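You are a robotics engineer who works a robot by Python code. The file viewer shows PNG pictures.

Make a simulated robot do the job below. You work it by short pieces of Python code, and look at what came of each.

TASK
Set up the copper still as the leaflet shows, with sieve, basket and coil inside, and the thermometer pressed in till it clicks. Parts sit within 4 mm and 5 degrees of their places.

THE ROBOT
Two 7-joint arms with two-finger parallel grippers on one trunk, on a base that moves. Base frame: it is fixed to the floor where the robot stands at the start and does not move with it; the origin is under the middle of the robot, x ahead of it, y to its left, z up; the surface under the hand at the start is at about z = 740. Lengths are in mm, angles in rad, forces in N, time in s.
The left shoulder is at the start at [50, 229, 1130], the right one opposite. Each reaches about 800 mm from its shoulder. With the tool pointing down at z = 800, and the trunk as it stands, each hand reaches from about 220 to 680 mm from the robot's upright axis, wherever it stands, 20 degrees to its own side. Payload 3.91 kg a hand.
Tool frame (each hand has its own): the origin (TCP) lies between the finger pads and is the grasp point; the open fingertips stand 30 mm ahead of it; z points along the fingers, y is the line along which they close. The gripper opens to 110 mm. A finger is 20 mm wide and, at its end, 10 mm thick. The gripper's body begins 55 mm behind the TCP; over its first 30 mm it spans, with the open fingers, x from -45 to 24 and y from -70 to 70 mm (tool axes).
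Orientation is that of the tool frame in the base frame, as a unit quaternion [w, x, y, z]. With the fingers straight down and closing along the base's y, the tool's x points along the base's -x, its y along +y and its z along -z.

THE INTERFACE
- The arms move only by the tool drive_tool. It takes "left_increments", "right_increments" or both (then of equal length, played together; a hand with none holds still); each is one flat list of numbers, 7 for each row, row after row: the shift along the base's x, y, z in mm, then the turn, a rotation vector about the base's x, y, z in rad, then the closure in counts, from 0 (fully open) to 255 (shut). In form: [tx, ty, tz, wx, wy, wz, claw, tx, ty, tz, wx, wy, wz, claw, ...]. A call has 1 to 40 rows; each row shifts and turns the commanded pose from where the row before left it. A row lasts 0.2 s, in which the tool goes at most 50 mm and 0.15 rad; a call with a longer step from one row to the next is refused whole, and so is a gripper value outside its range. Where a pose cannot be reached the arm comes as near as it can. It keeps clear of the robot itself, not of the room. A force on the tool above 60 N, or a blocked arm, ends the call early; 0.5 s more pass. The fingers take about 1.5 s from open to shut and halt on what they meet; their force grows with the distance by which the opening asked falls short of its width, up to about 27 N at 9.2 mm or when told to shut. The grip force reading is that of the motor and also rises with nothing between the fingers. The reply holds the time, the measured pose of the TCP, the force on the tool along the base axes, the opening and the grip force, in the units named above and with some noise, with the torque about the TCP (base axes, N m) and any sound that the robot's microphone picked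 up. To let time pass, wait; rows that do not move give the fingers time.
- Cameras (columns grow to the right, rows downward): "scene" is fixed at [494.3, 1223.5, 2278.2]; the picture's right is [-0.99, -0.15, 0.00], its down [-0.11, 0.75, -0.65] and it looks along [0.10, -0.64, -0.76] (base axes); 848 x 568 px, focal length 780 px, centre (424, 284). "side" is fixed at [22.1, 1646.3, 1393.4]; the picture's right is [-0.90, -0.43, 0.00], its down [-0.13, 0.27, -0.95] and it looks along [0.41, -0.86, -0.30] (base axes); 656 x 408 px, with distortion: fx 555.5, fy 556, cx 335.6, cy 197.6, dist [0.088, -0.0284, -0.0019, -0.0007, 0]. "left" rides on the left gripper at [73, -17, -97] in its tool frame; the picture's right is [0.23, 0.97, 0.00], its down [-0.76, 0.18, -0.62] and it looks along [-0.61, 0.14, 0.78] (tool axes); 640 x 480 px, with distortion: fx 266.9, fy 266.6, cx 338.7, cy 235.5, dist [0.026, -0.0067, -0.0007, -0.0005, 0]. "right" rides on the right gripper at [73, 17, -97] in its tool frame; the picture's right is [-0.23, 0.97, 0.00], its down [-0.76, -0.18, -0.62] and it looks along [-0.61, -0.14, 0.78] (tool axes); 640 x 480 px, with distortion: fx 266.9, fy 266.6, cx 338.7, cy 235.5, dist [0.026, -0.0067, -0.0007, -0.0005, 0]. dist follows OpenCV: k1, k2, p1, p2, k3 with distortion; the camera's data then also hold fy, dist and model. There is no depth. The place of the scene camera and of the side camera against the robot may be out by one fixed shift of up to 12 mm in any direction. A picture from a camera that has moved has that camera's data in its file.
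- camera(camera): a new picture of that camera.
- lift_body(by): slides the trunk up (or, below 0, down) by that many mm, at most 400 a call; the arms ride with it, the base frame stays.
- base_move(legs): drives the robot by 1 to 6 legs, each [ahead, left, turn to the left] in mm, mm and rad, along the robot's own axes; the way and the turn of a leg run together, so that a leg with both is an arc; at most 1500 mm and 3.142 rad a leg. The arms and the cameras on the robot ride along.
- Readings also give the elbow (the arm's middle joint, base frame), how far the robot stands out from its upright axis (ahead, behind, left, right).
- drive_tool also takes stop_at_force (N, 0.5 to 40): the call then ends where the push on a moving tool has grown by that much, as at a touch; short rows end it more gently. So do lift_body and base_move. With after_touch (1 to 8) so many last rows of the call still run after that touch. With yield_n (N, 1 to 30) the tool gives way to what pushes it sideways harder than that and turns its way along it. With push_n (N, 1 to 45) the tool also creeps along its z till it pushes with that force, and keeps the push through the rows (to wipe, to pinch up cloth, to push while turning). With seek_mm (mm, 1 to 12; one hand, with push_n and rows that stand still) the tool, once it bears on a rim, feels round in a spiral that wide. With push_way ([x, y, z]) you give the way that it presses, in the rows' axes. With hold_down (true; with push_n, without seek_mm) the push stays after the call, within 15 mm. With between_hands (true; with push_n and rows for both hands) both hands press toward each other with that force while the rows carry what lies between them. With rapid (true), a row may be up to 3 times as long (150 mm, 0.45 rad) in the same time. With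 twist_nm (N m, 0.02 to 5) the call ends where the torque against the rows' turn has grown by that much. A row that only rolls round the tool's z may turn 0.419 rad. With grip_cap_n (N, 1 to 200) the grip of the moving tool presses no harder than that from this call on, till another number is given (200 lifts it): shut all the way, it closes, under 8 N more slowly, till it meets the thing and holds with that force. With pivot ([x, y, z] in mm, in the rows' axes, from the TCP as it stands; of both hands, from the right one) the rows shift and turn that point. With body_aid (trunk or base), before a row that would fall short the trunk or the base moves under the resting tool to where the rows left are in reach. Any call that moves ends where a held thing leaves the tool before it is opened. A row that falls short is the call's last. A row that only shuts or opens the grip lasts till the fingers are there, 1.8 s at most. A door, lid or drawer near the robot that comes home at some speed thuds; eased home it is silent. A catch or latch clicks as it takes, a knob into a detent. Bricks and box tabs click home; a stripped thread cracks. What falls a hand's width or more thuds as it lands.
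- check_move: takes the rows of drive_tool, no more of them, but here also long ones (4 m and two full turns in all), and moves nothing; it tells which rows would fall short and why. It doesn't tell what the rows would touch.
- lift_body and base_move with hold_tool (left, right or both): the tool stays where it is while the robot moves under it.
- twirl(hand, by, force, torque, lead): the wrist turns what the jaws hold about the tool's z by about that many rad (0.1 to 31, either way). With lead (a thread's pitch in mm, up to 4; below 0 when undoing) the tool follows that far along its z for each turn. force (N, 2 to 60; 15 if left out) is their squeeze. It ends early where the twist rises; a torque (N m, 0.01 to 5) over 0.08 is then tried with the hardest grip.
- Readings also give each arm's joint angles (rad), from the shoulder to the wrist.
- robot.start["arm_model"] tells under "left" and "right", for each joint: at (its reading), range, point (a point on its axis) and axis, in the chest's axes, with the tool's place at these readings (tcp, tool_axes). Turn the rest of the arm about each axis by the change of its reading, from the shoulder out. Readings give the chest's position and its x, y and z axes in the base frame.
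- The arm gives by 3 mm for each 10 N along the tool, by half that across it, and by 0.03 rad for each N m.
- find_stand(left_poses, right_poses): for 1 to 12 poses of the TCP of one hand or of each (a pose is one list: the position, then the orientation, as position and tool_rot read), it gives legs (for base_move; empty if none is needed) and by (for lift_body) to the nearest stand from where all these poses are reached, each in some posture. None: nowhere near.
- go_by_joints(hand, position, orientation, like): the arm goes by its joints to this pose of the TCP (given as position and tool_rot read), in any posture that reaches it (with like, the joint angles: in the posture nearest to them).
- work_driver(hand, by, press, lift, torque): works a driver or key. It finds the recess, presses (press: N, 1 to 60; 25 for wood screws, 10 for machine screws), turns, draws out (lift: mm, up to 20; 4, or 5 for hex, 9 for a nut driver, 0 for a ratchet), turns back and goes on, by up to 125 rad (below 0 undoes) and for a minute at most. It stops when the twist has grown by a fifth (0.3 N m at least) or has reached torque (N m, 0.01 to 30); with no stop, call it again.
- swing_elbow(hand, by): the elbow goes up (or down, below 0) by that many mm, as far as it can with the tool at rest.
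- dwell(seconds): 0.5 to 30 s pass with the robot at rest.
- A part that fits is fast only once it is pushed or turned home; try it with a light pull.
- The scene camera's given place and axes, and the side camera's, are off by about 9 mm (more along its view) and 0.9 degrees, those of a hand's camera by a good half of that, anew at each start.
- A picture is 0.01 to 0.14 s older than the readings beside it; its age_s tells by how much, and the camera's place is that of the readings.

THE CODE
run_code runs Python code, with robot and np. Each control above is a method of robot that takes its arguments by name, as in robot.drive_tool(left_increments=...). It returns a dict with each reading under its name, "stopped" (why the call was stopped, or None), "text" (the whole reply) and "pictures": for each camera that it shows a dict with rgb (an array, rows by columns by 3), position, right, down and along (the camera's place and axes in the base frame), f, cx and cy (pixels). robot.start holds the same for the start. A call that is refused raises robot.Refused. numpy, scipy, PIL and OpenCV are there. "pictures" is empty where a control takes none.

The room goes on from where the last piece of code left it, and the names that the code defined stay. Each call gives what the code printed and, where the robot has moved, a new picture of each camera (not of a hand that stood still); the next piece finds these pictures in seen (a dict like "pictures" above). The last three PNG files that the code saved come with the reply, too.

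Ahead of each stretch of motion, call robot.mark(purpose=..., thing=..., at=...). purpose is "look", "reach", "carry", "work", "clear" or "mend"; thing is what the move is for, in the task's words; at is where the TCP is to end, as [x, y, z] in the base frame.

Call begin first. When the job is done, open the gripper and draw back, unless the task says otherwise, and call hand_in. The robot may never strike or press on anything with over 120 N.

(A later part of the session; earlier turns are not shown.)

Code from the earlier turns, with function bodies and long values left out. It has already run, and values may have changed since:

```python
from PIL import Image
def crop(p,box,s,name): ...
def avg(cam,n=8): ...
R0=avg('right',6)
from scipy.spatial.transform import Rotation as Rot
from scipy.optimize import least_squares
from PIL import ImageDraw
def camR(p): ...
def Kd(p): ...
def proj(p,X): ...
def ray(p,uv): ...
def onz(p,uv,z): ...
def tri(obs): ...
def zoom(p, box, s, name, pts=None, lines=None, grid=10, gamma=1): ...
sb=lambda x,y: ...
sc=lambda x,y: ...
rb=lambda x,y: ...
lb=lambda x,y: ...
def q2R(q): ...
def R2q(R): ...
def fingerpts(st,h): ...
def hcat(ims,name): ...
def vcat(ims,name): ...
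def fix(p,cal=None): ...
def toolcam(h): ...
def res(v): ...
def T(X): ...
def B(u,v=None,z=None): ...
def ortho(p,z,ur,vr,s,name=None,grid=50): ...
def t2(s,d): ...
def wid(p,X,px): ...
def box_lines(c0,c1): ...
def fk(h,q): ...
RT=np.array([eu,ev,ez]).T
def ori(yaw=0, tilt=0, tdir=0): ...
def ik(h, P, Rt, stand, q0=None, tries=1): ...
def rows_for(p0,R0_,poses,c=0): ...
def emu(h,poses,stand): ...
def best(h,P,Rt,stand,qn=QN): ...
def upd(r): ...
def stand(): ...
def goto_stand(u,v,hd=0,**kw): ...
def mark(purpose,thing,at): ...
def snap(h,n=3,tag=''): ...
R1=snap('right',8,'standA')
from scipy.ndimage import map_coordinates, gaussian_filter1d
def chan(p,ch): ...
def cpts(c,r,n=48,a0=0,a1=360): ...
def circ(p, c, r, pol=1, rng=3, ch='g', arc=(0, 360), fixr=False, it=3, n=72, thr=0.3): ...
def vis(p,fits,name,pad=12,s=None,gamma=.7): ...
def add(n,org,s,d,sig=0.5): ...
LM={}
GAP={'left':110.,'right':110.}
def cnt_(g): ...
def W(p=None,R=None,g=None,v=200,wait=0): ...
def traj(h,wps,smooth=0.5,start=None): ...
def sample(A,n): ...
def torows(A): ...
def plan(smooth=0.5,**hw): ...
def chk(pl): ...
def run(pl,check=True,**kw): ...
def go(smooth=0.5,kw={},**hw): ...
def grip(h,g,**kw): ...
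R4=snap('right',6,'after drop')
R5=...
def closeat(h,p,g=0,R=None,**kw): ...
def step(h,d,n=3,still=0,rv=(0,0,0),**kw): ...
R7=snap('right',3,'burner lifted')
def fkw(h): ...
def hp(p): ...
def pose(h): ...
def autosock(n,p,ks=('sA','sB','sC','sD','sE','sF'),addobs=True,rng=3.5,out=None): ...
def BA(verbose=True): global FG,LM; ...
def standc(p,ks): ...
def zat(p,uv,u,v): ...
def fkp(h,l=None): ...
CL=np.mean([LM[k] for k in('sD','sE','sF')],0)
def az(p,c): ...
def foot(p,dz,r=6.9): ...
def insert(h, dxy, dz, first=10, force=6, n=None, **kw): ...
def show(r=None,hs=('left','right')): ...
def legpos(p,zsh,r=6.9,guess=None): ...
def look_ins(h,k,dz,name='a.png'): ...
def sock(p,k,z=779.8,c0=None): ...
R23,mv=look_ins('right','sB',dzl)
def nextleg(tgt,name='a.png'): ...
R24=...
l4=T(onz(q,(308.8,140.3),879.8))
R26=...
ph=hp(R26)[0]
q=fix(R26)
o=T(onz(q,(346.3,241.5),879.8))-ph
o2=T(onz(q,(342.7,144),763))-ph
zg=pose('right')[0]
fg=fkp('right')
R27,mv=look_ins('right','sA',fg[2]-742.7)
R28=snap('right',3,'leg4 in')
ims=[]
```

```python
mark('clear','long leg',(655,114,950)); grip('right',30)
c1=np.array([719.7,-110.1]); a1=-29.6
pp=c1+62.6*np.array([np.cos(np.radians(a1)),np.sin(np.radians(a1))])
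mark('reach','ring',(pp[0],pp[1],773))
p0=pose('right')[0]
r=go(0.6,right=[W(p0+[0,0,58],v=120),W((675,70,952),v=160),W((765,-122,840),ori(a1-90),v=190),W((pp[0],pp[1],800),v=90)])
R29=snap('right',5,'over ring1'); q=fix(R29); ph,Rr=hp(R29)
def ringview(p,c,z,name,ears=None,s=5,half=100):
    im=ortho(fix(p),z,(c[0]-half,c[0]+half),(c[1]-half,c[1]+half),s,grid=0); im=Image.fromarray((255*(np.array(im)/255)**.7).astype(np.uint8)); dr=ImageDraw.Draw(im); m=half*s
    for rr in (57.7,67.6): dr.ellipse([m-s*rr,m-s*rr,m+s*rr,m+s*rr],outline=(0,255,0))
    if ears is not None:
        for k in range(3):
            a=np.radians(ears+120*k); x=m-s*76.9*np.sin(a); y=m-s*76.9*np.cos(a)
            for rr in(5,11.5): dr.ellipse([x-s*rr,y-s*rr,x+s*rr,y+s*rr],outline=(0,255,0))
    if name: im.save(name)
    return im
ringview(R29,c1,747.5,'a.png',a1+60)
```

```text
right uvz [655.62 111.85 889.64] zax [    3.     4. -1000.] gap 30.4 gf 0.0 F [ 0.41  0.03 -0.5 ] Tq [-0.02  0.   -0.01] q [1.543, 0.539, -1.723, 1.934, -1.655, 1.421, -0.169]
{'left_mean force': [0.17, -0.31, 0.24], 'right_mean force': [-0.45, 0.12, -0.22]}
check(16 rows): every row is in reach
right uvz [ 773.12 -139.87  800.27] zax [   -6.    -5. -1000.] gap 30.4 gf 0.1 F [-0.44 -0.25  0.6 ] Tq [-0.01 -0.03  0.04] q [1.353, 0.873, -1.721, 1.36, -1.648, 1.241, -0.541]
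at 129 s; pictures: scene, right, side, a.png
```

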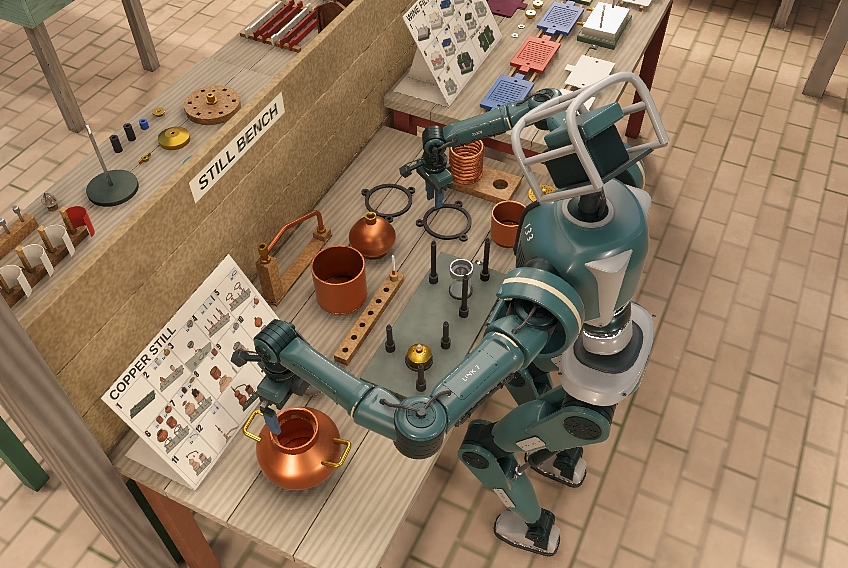

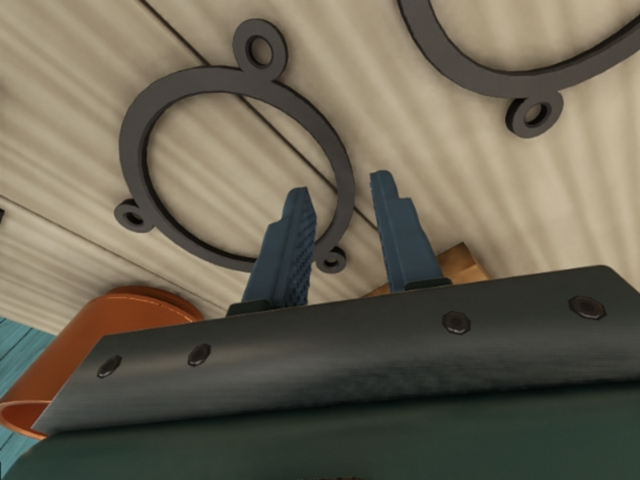

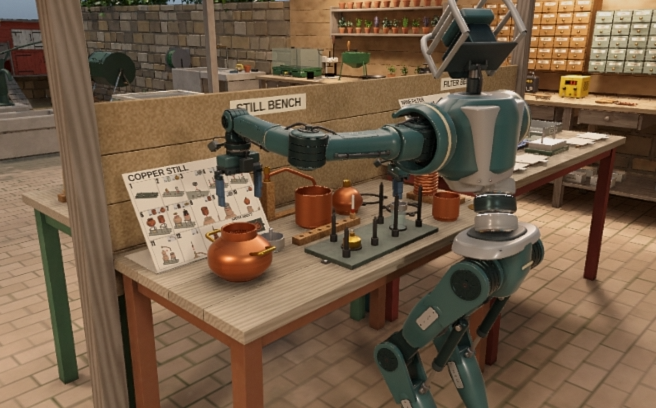

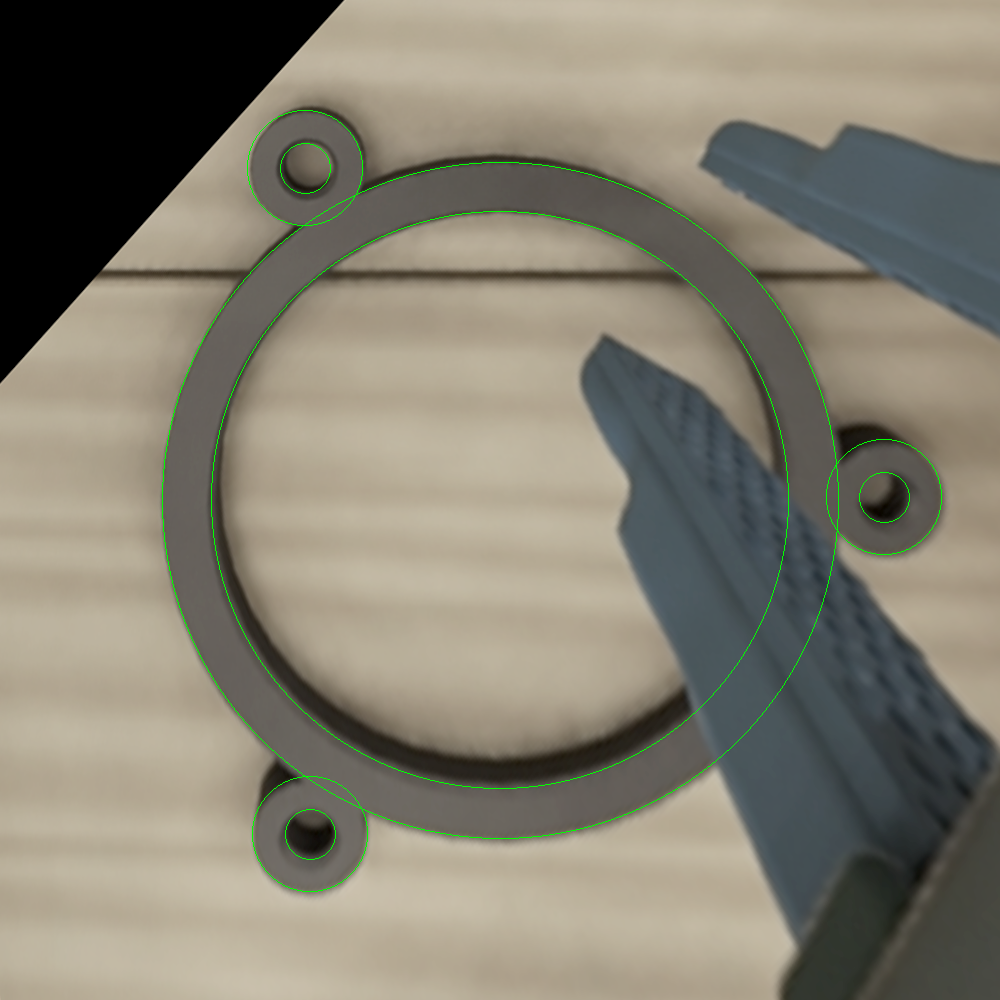

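```python
def touchdown(h,dxy,dz,back=0.8,force=3,first=10,**kw):
    c=cnt_(GAP[h]); rows=[]
    for i in range(2): rows+=[*(RT@np.array([dxy[0]/2,dxy[1]/2,-first/2])),0,0,0,c]
    n=max(2,int(np.ceil((dz-first)/3.5)))
    for i in range(n): rows+=[0,0,-(dz-first)/n,0,0,0,c]
    rows+=[0,0,back,0,0,0,c]
    r=upd(robot.drive_tool(**{h+'_increments':[float(x) for x in rows]},stop_at_force=force,after_touch=1,**kw)); show(r,(h,)); print('fk',fkp(h)); return r
r=touchdown('right',pp-ph[:2],34,back=0.7)
R30=snap('right',3,'at ring1')
grip('right',0,grip_cap_n=200)
R31=snap('right',4,'ring1 gripped'); fg=fkp('right')
hcat([ringview(R30,c1,747.5,None,a1+60,s=4),ringview(R31,c1,747.5,None,a1+60,s=4)],'a.png')
```

```text
STOPPED: stopped in row 10 (right hand): the force on the tool changed by as much as was asked; the
right uvz [ 774.22 -141.05  771.68] zax [   -5.    -6. -1000.] gap 30.4 gf 0.0 F [-1.04  0.29  1.8 ] Tq [-0.02 -0.02 -0.01] q [1.297, 0.838, -1.726, 1.295, -1.658, 1.185, -0.562]
fk [ 776.17 -140.93  769.58]
right uvz [ 775.02 -140.51  771.2 ] zax [   -5.    -6. -1000.] gap 9.3 gf 27.0 F [-0.28  0.54 -0.6 ] Tq [0.   0.03 0.05] q [1.297, 0.84, -1.726, 1.299, -1.66, 1.185, -0.56]
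{'left_mean force': [-0.21, -0.23, 0.34], 'right_mean force': [-0.02, -0.08, 0.43]}
at 132 s; pictures: scene, right, side, a.png
```

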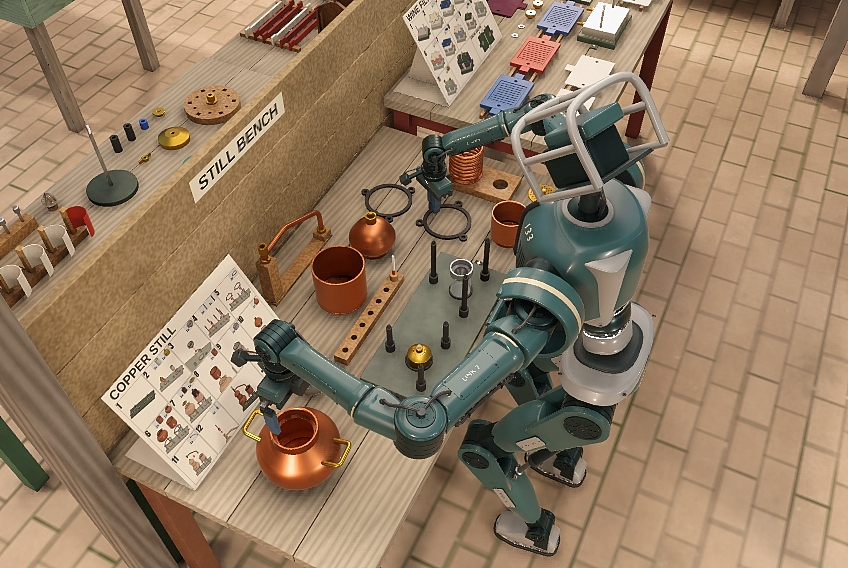

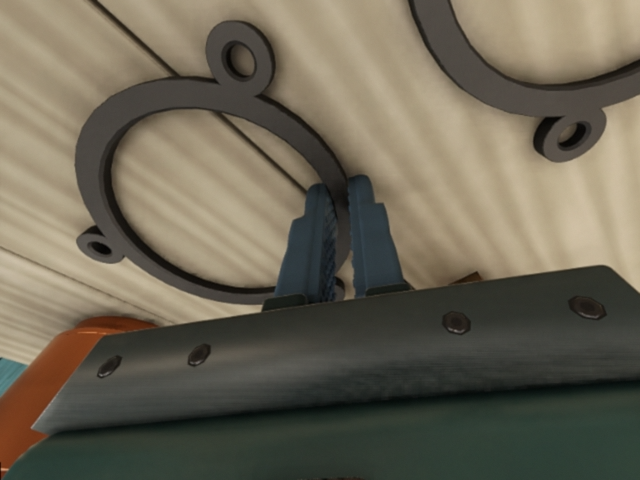

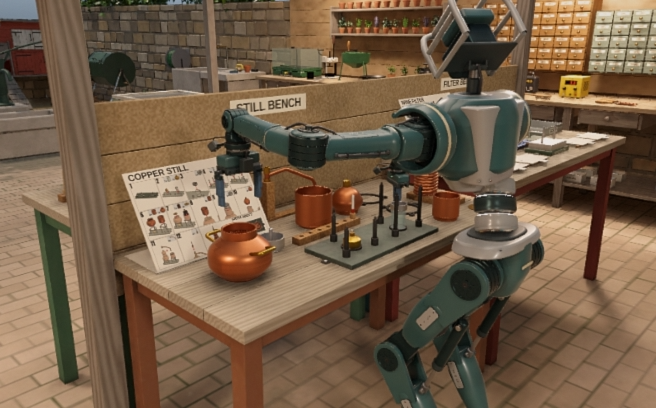

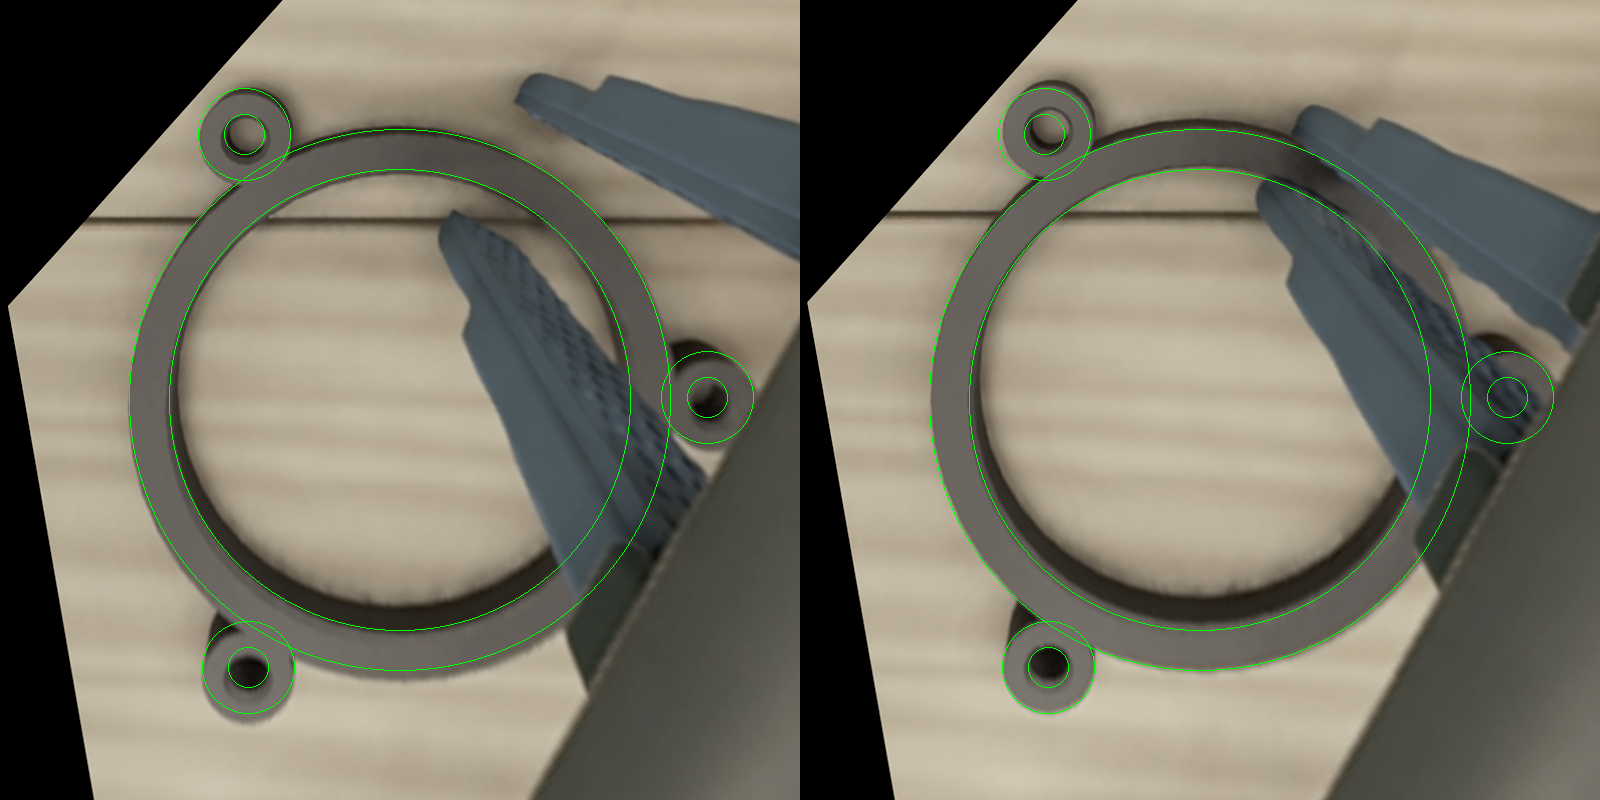

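```python
mark('carry','ring',(609.5,300.3,872))
p0=pose('right')[0]
r=go(0.6,right=[W(p0+[0,0,12],v=25),W(p0+[0,0,45],v=60)])
R32=snap('right',4,'ring1 lifted')
def blend(a,b,box,s,name):
    A=a['rgb'].astype(float); Bb=b['rgb'].astype(float)
    o=np.stack([A.mean(2),Bb.mean(2),Bb.mean(2)],2).astype(np.uint8); return zoom(o,box,s,name,grid=20,gamma=.7)
blend(R31,R32,(60,0,420,320),4,'a.png')
```

```text
check(9 rows): every row is in reach
right uvz [ 775.33 -141.32  817.39] zax [   -1.    -6. -1000.] gap 9.3 gf 26.7 F [ 0.92  0.4  -2.8 ] Tq [-0.08 -0.17  0.01] q [1.374, 0.888, -1.7, 1.382, -1.649, 1.276, -0.536]
at 134 s; pictures: scene, right, side, a.png
```

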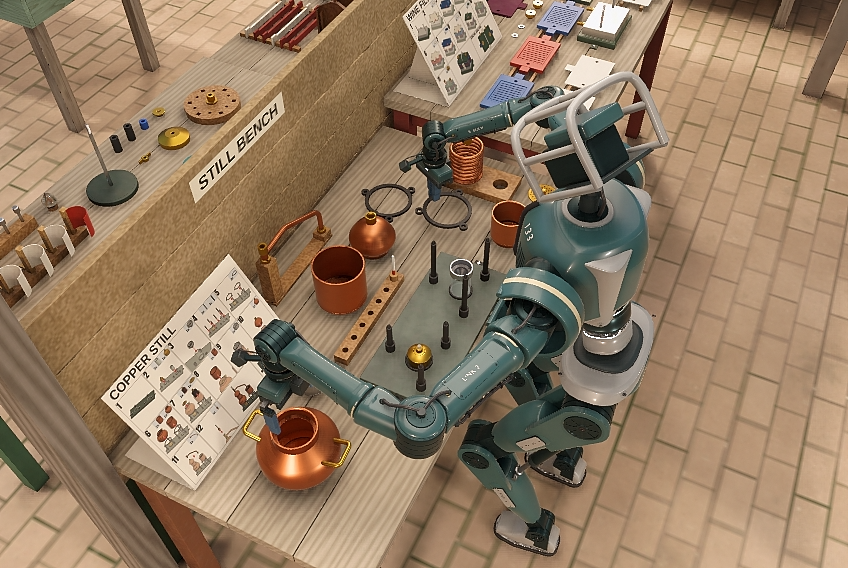

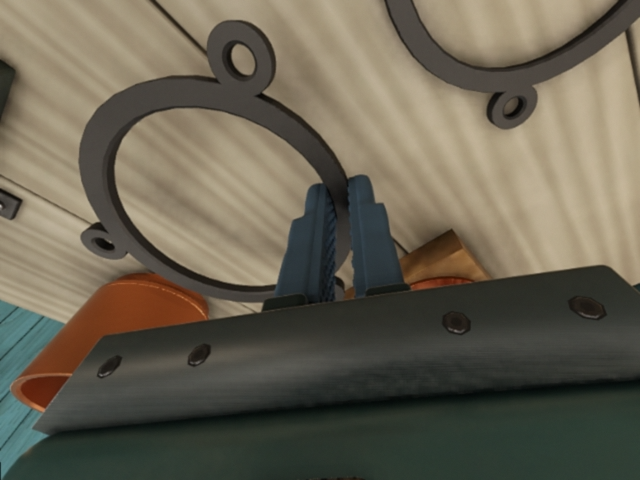

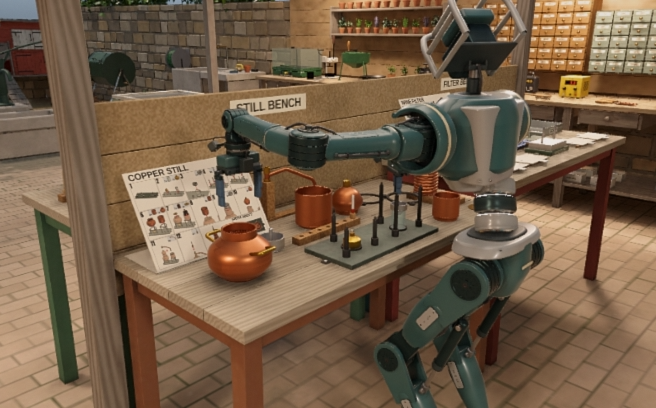

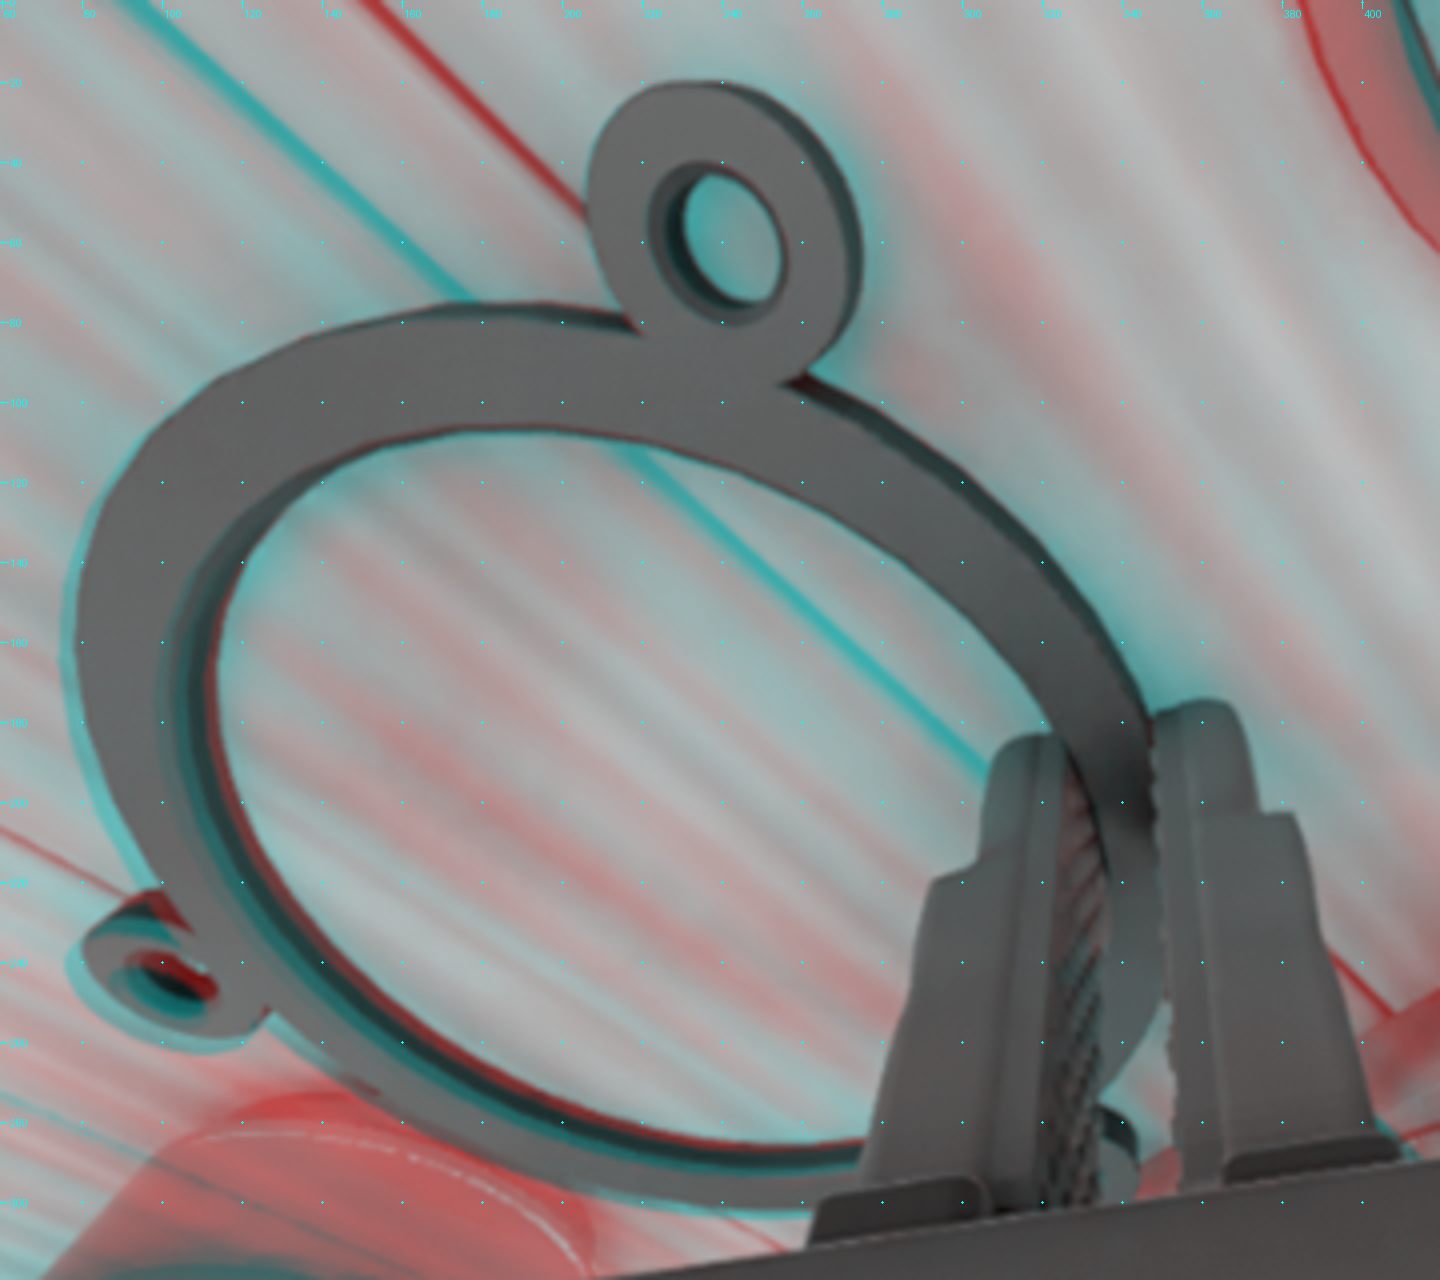

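```python
tp=CL[:2]+62.6*np.array([np.cos(np.radians(-60)),np.sin(np.radians(-60))]); print(tp)
Rl=ori(-150,1.3,120)
r=go(0.8,right=[W((770,-125,935),v=110),W((745,-30,965),v=130),W((622,270,965),Rl,v=140),W((tp[0],tp[1],935),v=80),W((tp[0],tp[1],895),v=60)])
R33=snap('right',6,'ring1 over legs')
zoom(R33,(60,0,420,320),4.5,'a.png',grid=20,gamma=.65)
```

```text
[609.54 300.26]
check(32 rows): every row is in reach
right uvz [607.36 299.97 894.75] zax [  -10.    24. -1000.] gap 9.3 gf 27.2 F [ 0.26  0.5  -2.8 ] Tq [-0.17 -0.08 -0.03] q [1.517, -0.044, -1.702, 1.609, -1.621, 1.421, 1.141]
at 141 s; pictures: scene, right, side, a.png
```

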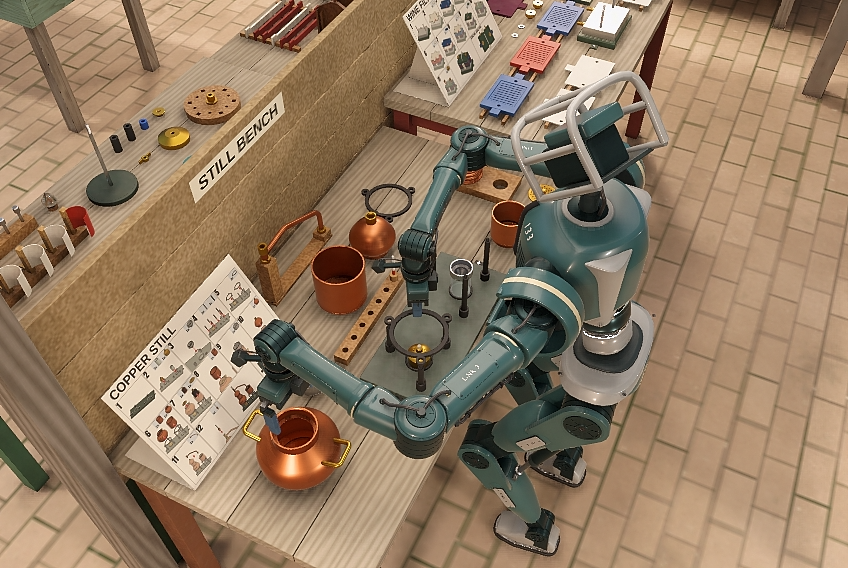

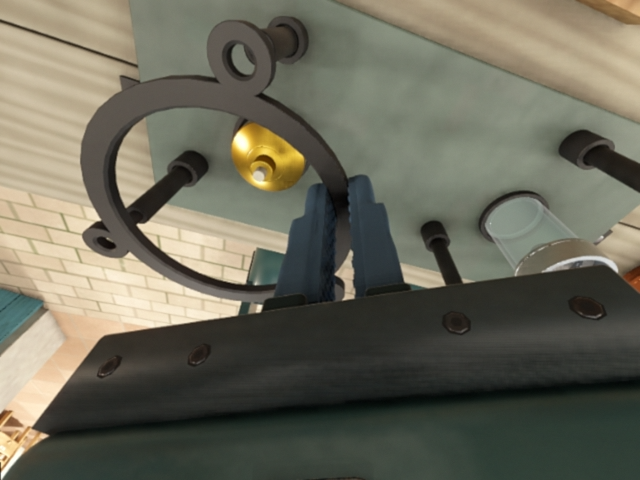

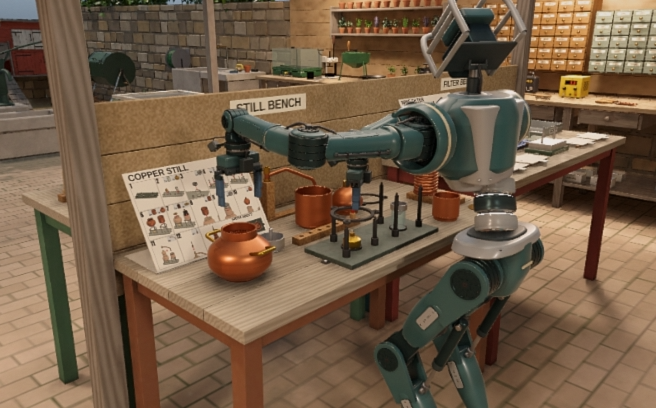

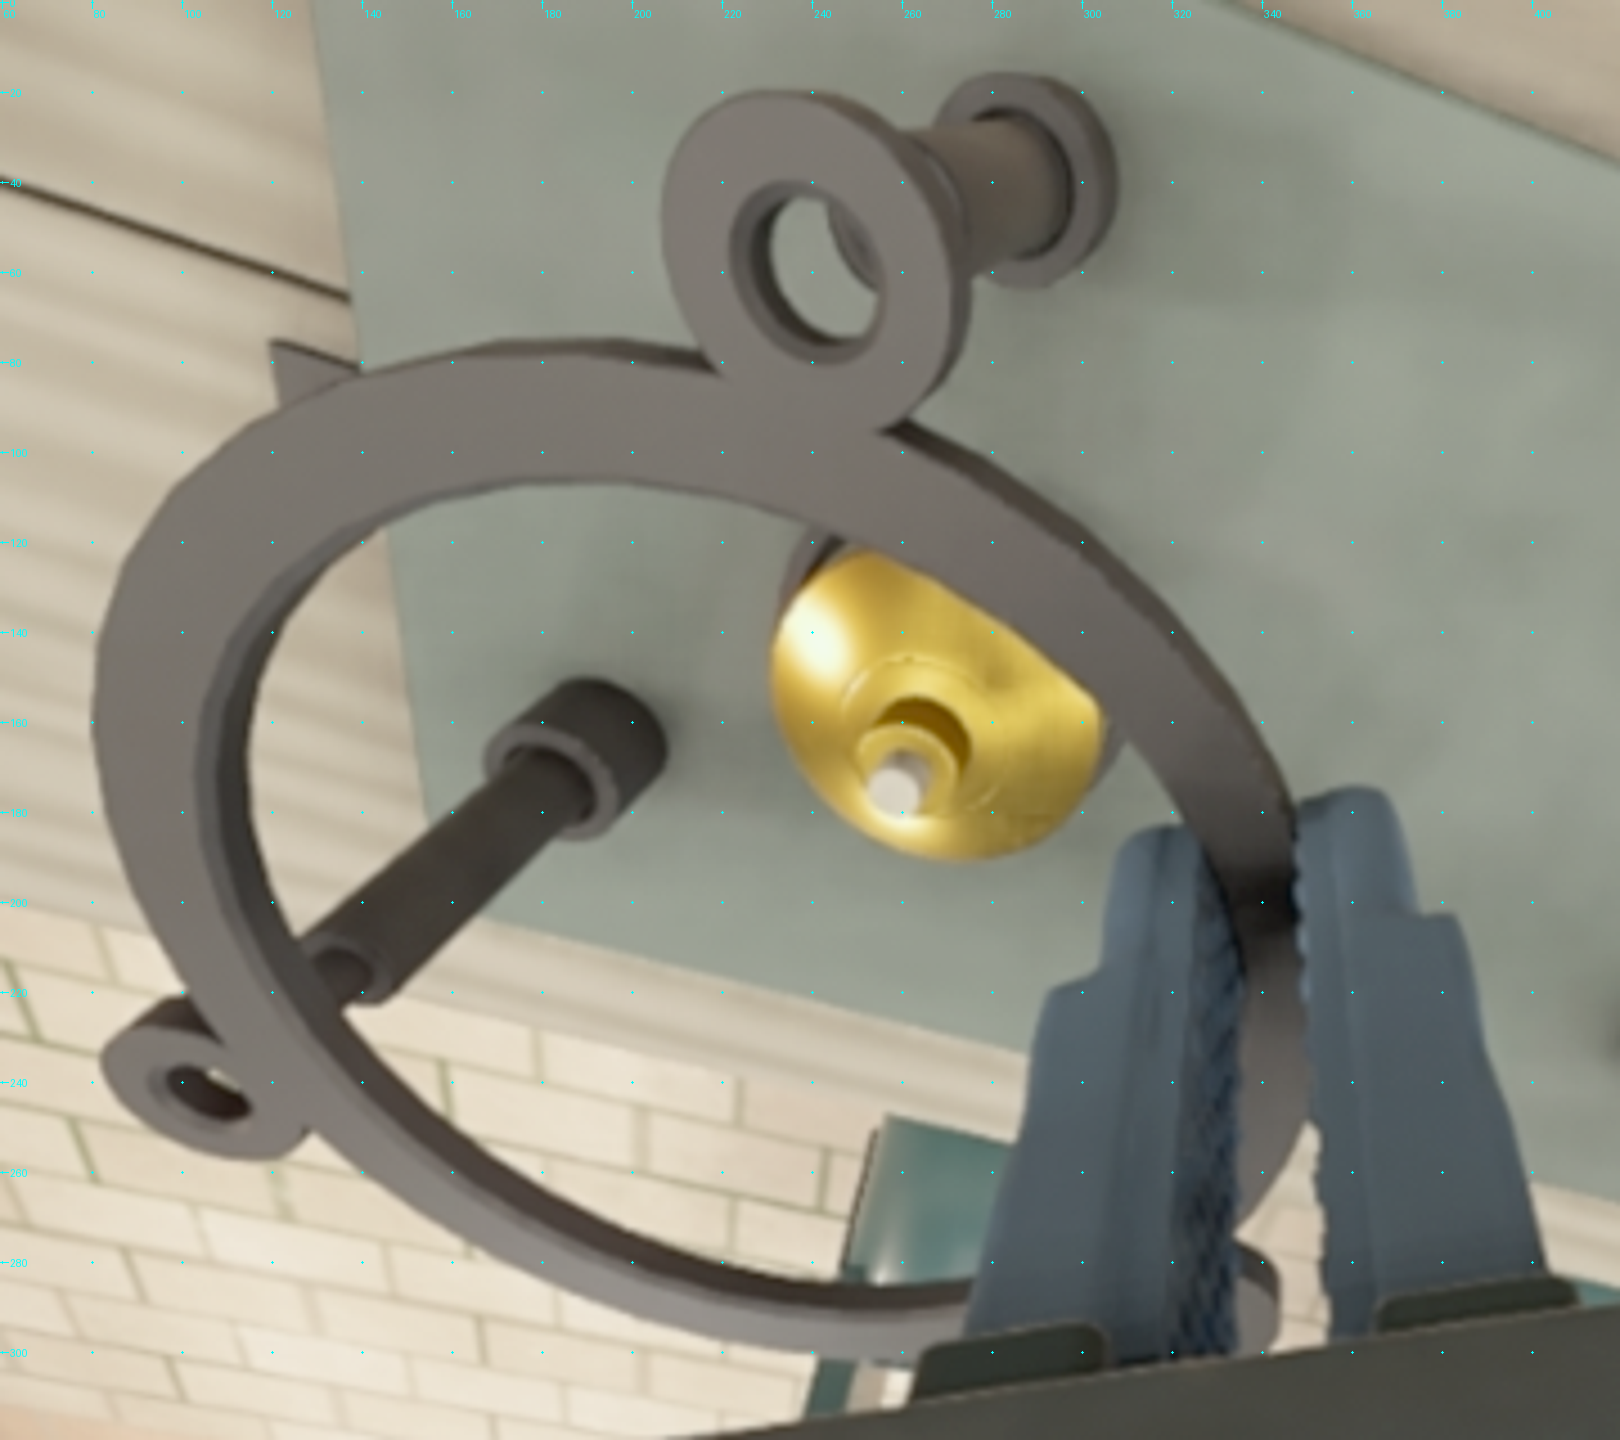

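```python
q=fix(R33); ph,Rr=hp(R33)
def ringfit(p,c,z,ang):
    # 6-dof fit of the ring from silhouette edges
    q=fix(p); img=chan(q,'g'); C=T(q['position']); x=np.r_[c[0],c[1],z,0,0,np.radians(ang)]
    def pts(x,L): return np.array(x[:3])+L@(Rot.from_rotvec([x[3],x[4],0])*Rot.from_euler('z',x[5])).as_matrix().T
    els=[((0,0),67.6,1,120),((0,0),57.3,-1,120)]+[((76.9*np.cos(k*2*np.pi/3),76.9*np.sin(k*2*np.pi/3)),11.6,1,40) for k in range(3)]
    for it,rng in enumerate((3,2,1.2,1)):
        Ls=[];uvs=[];ns=[]
        for (cx,cy),r_,sg,n in els:
            a=np.linspace(0,2*np.pi,n,endpoint=False); N=np.c_[np.cos(a),np.sin(a),0*a]; L=np.c_[cx+r_*N[:,0],cy+r_*N[:,1],0*a]; N=N*sg
            Pw=pts(x,L); Nw=pts(x,N)-x[:3]; face=((C-Pw)[:,:2]*Nw[:,:2]).sum(1)>0; L[face,2]=-6
            keep=np.ones(n,bool)
            if r_<20: keep=np.hypot(L[:,0],L[:,1])>70
            elif sg>0: keep=np.abs((a+np.pi/3)%(2*np.pi/3)-np.pi/3)>0.2
            ds=np.arange(-rng-.5,rng+.51,.1); X=pts(x,(L[:,None]+N[:,None]*ds[None,:,None]).reshape(-1,3)); uv=proj(q,X@RT.T)
            pr=map_coordinates(img,[uv[:,1],uv[:,0]],order=3,mode='nearest').reshape(n,-1); g=gaussian_filter1d(pr,2,axis=1,order=1); g[:,:5]=0; g[:,-5:]=0
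            i=g.argmax(1); U=uv.reshape(n,-1,2); E=U[np.arange(n),i]; tg=proj(q,pts(x,L+np.c_[-N[:,1],N[:,0],0*a]*.2)@RT.T)-proj(q,pts(x,L)@RT.T); nn=np.c_[tg[:,1],-tg[:,0]]; nn/=np.linalg.norm(nn,axis=1)[:,None]
            ok=keep&(g.max(1)>1.2)&(i>5)&(i<len(ds)-6)&(E[:,0]>2)&(E[:,0]<637)&(E[:,1]>2)&(E[:,1]<330-0.135*E[:,0]+8)&~((E[:,0]>262)&(E[:,0]<412)&(E[:,1]>172))
            Ls.append(L[ok]);uvs.append(E[ok]);ns.append(nn[ok])
        Ls,uvs,ns=map(np.concatenate,(Ls,uvs,ns))
        s=least_squares(lambda y:((proj(q,pts(y,Ls)@RT.T)-uvs)*ns).sum(1),x,loss='cauchy',f_scale=.4,x_scale=[1,1,1,.01,.01,.01]); x=s.x
    ears=pts(x,np.array([[76.9*np.cos(k*2*np.pi/3),76.9*np.sin(k*2*np.pi/3),0] for k in range(3)]))
    print('ring',x[:3],'tilt',np.degrees(x[3:5]),'yaw',np.degrees(x[5]).round(2),'n',len(Ls),'med',np.median(np.abs(s.fun)).round(2)); return x,ears
ringfit(R29,c1,747.5,30.4); ringfit(R31,c1+[.8,-.5],747.5,30.4)
x,ears=ringfit(R33,ph[:2]+62.6*np.array([-.5,.866]),871,0); print(ears,ph)
ds=[]
for k,arc in (('sE',(-170,100)),('sF',(-90,40))):
    a=az(q,LM[k])
    f=circ(q,np.r_[LM[k][:2],757],12,1,4,'g',arc=(a-70,a+70),fixr=True); print(k,'foot',f['c'][:2]-LM[k][:2],f['frac'])
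print('F shoulder',T(onz(q,(135.7,216),841.3))-LM['sF'],' E socket',T(onz(q,(286,39.5),779.8))-LM['sE'])
print('wick',T(onz(q,(258.6,175),812.5)))
ln=[proj(q,cpts(np.r_[LM[k][:2],z],r_)) for k in('sE','sF','sD','sC','sA') for z,r_ in((779.8,12),(841.3,6.9))]
hcat([zoom(R33,(200,5,320,105),7,None,gamma=.65,lines=ln),zoom(R33,(80,140,220,265),5.6,None,gamma=.65,lines=ln)],'a.png')
```

```text
ring [ 719.98 -110.26  748.18] tilt [0.08 0.01] yaw 30.27 n 206 med 0.2
ring [ 720.92 -110.75  748.02] tilt [0.15 0.07] yaw 30.12 n 200 med 0.29
ring [576.11 353.92 871.15] tilt [ 0.13 -0.71] yaw -0.68 n 192 med 0.27
[[653.   353.01 872.1 ]
 [538.46 420.97 870.84]
 [536.88 287.79 870.51]] [607.36 299.97 894.75]
sE foot [-0.73 -0.42] 1.0
sF foot [-1.41  0.05] 1.0
F shoulder [-2.83  0.96 62.23]  E socket [ 0.04 -1.05  0.74]
wick [576.16 353.25 812.5 ]
at 141 s; pictures: a.png
```

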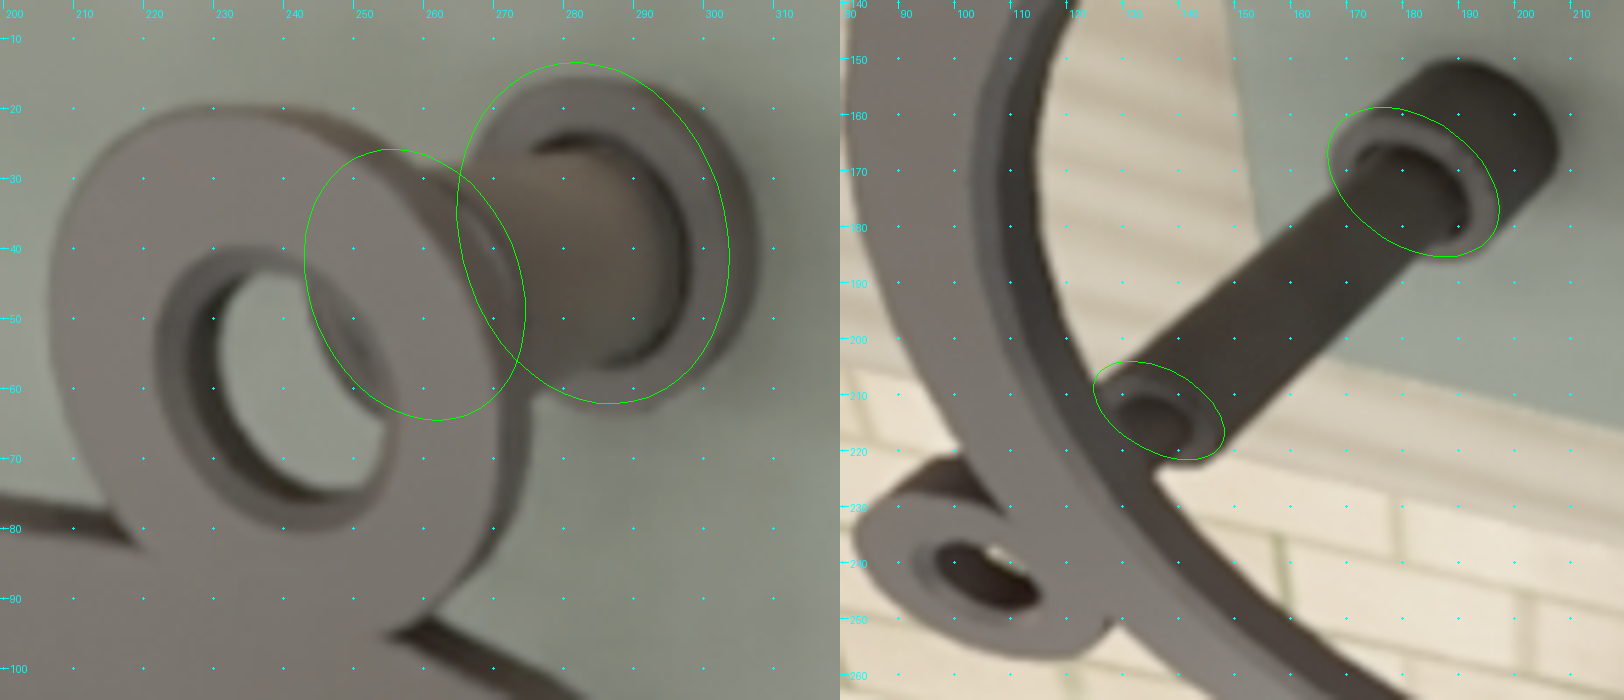

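```python
def insert(h,dxy,dz,first=10,force=6,n=None,rv=(0,0,0),**kw):
    rows=[]; c=cnt_(GAP[h]); k=2; w=RT@np.array(rv,float)/k
    for i in range(k): rows+=[*(RT@np.array([dxy[0]/k,dxy[1]/k,-first/k])),*w,c]
    n=n or max(2,int(np.ceil((dz-first)/4.)))
    for i in range(n): rows+=[0,0,-(dz-first)/n,0,0,0,c]
    z0=fkp(h)[2]
    r=upd(robot.drive_tool(**{h+'_increments':[float(x) for x in rows]},stop_at_force=force,**kw)); show(r,(h,)); print('travel',round(z0-fkp(h)[2],1),'fk',fkp(h)); return r
r=insert('right',(1.6,0.7),30,first=8,force=5,n=8,rv=(0,np.radians(0.4),np.radians(0.6)))
R34=snap('right',4,'ring1 down'); ph,Rr=hp(R34)
x,ears=ringfit(R34,ph[:2]+62.6*np.array([-.5,.866]),ph[2]-23.6,0); print(ears)
hcat([zoom(R34,(200,5,320,105),7,None,gamma=.65),zoom(R34,(70,160,200,275),6,None,gamma=.65)],'a.png')
```

```text
STOPPED: stopped in row 9 (right hand): the force on the tool changed by as much as was asked; the 
right uvz [608.41 301.39 872.6 ] zax [  -20.    22. -1000.] gap 9.3 gf 26.8 F [ 0.44 -0.7  -2.3 ] Tq [-0.06 -0.06 -0.01] q [1.48, -0.051, -1.731, 1.578, -1.644, 1.391, 1.114]
travel 20.9 fk [610.13 300.9  871.36]
ring [576.47 355.04 849.25] tilt [ 0.13 -0.12] yaw -0.2 n 177 med 0.25
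[[653.36 354.77 849.41]
 [538.25 421.78 849.32]
 [537.78 288.59 849.03]]
at 143 s; pictures: scene, right, side, a.png
```

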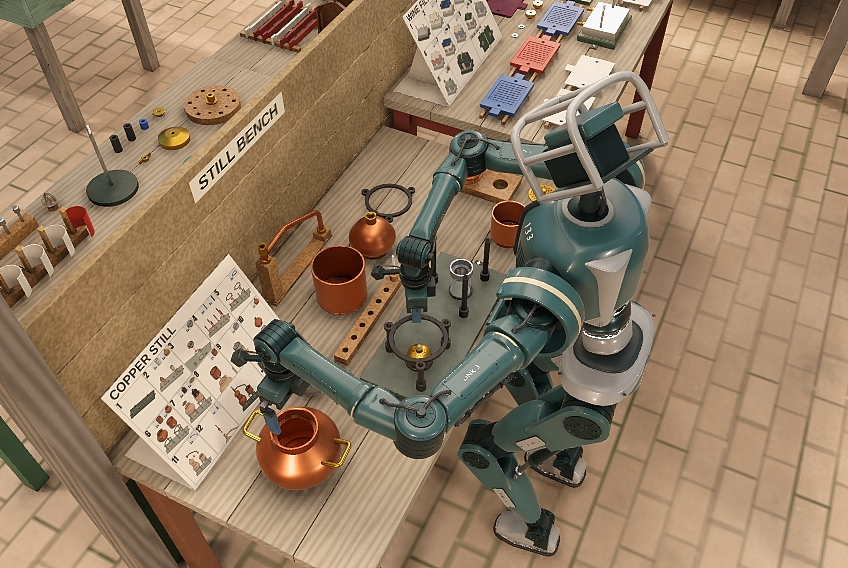

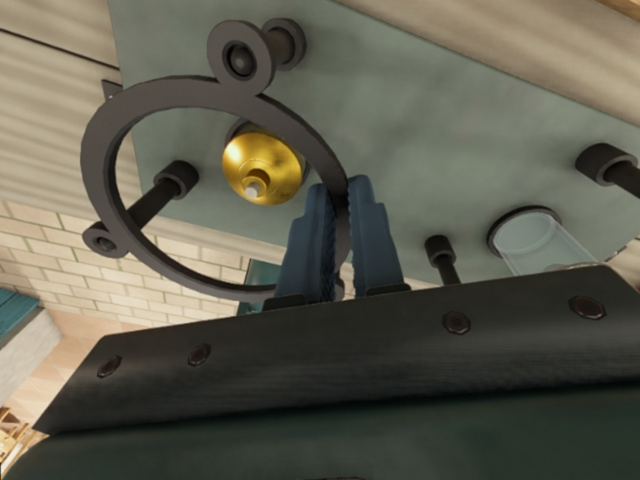

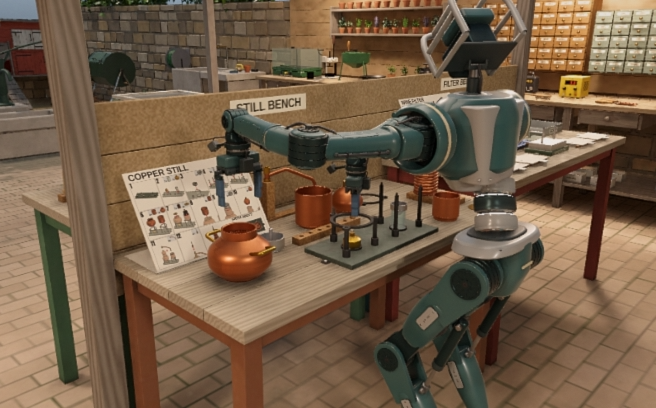

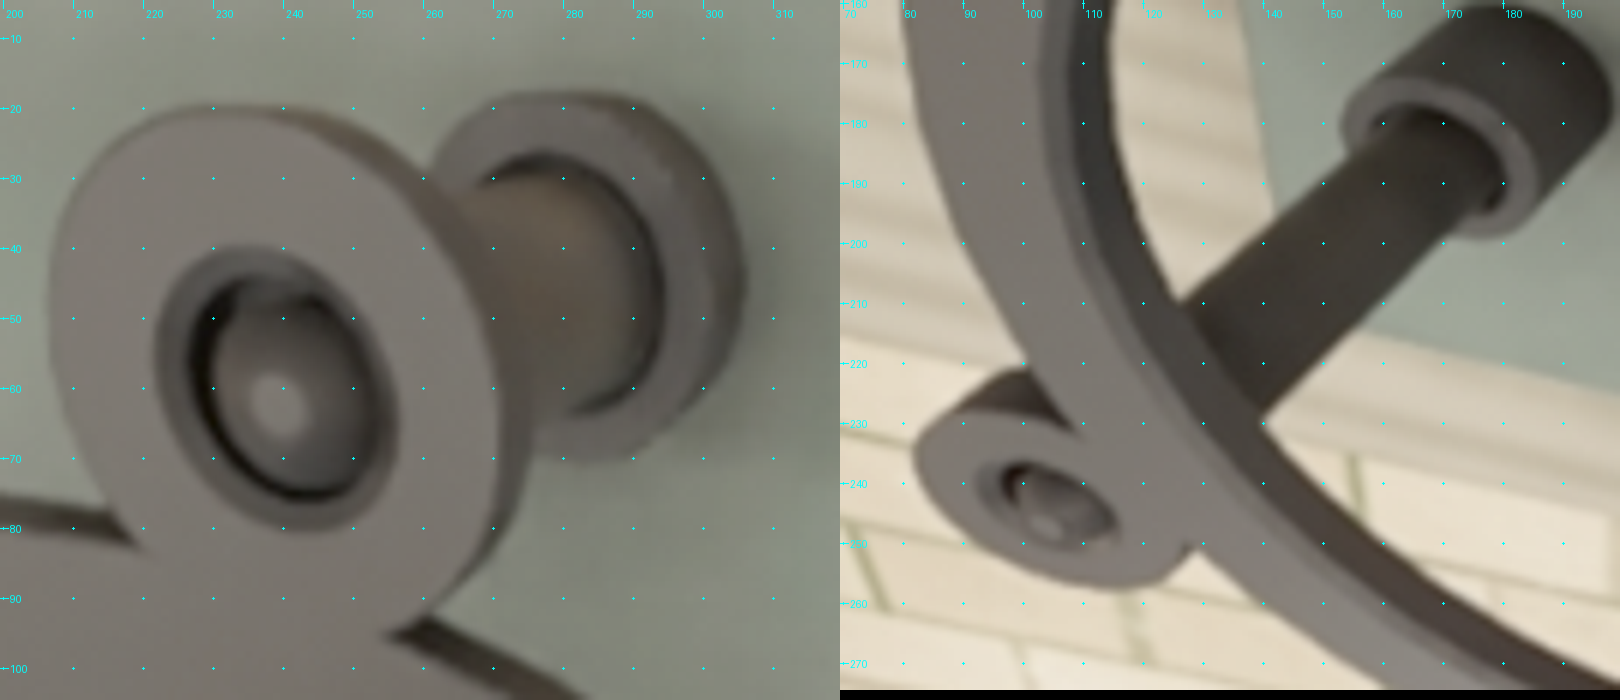

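```python
mark('clear','ring',(609,300,950)); grip('right',30)
R35=snap('right',3,'ring1 free'); ph,Rr=hp(R35); x,ears=ringfit(R35,ph[:2]+62.6*np.array([-.5,.866]),ph[2]-24.5,0)
x2,_=ringfit(R4,(907.5,-115),747.5,-1); x2b,_=ringfit(R1,(907,-115),747.5,-1)
c2=np.array([907.2,-114.8]); a2=179.2; pp=c2+62.6*np.array([np.cos(np.radians(a2)),np.sin(np.radians(a2))])
p0,R0_=pose('right')
def longchk(h,poses):
    p0,R0_=pose(h); rows=[]
    for p,Rr in poses:
        rows+=list(RT@(np.array(p,float)-p0))+list(RT@Rot.from_matrix(Rr@R0_.T).as_rotvec())+[cnt_(GAP[h])]; p0,R0_=np.array(p,float),Rr
    print(robot.check_move(**{h+'_increments':[float(x) for x in rows]})['text'])
base=[((609,300,950),ori(-150)),((830,-100,860),ori(-91)),((pp[0],pp[1],771),ori(-91)),((800,-100,965),ori(-91))]
longchk('right',base+[((515.5,114.7,965),ori(-90,1.3,0)),((515.5,114.7,922),ori(-90,1.3,0))])
longchk('right',base+[((609,169,965),ori(-210)),((609,169,922),ori(-210))])
```

```text
right uvz [608.49 301.53 872.68] zax [  -20.    22. -1000.] gap 30.3 gf 0.0 F [ 0.98  0.21 -0.8 ] Tq [ 0.01 -0.04  0.  ] q [1.48, -0.051, -1.731, 1.576, -1.644, 1.391, 1.114]
{'left_mean force': [-0.06, -0.14, -0.26], 'right_mean force': [0.14, -0.23, -0.76]}
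ring [576.56 355.19 849.29] tilt [ 0.14 -0.11] yaw -0.21 n 173 med 0.27
ring [ 908.39 -114.54  749.2 ] tilt [ 0.14 -0.11] yaw -1.02 n 262 med 0.12
ring [ 907.4  -114.31  750.46] tilt [0.35 0.09] yaw -0.96 n 263 med 0.12
every row is in reach
every row is in reach
at 144 s; pictures: scene, right, side
```

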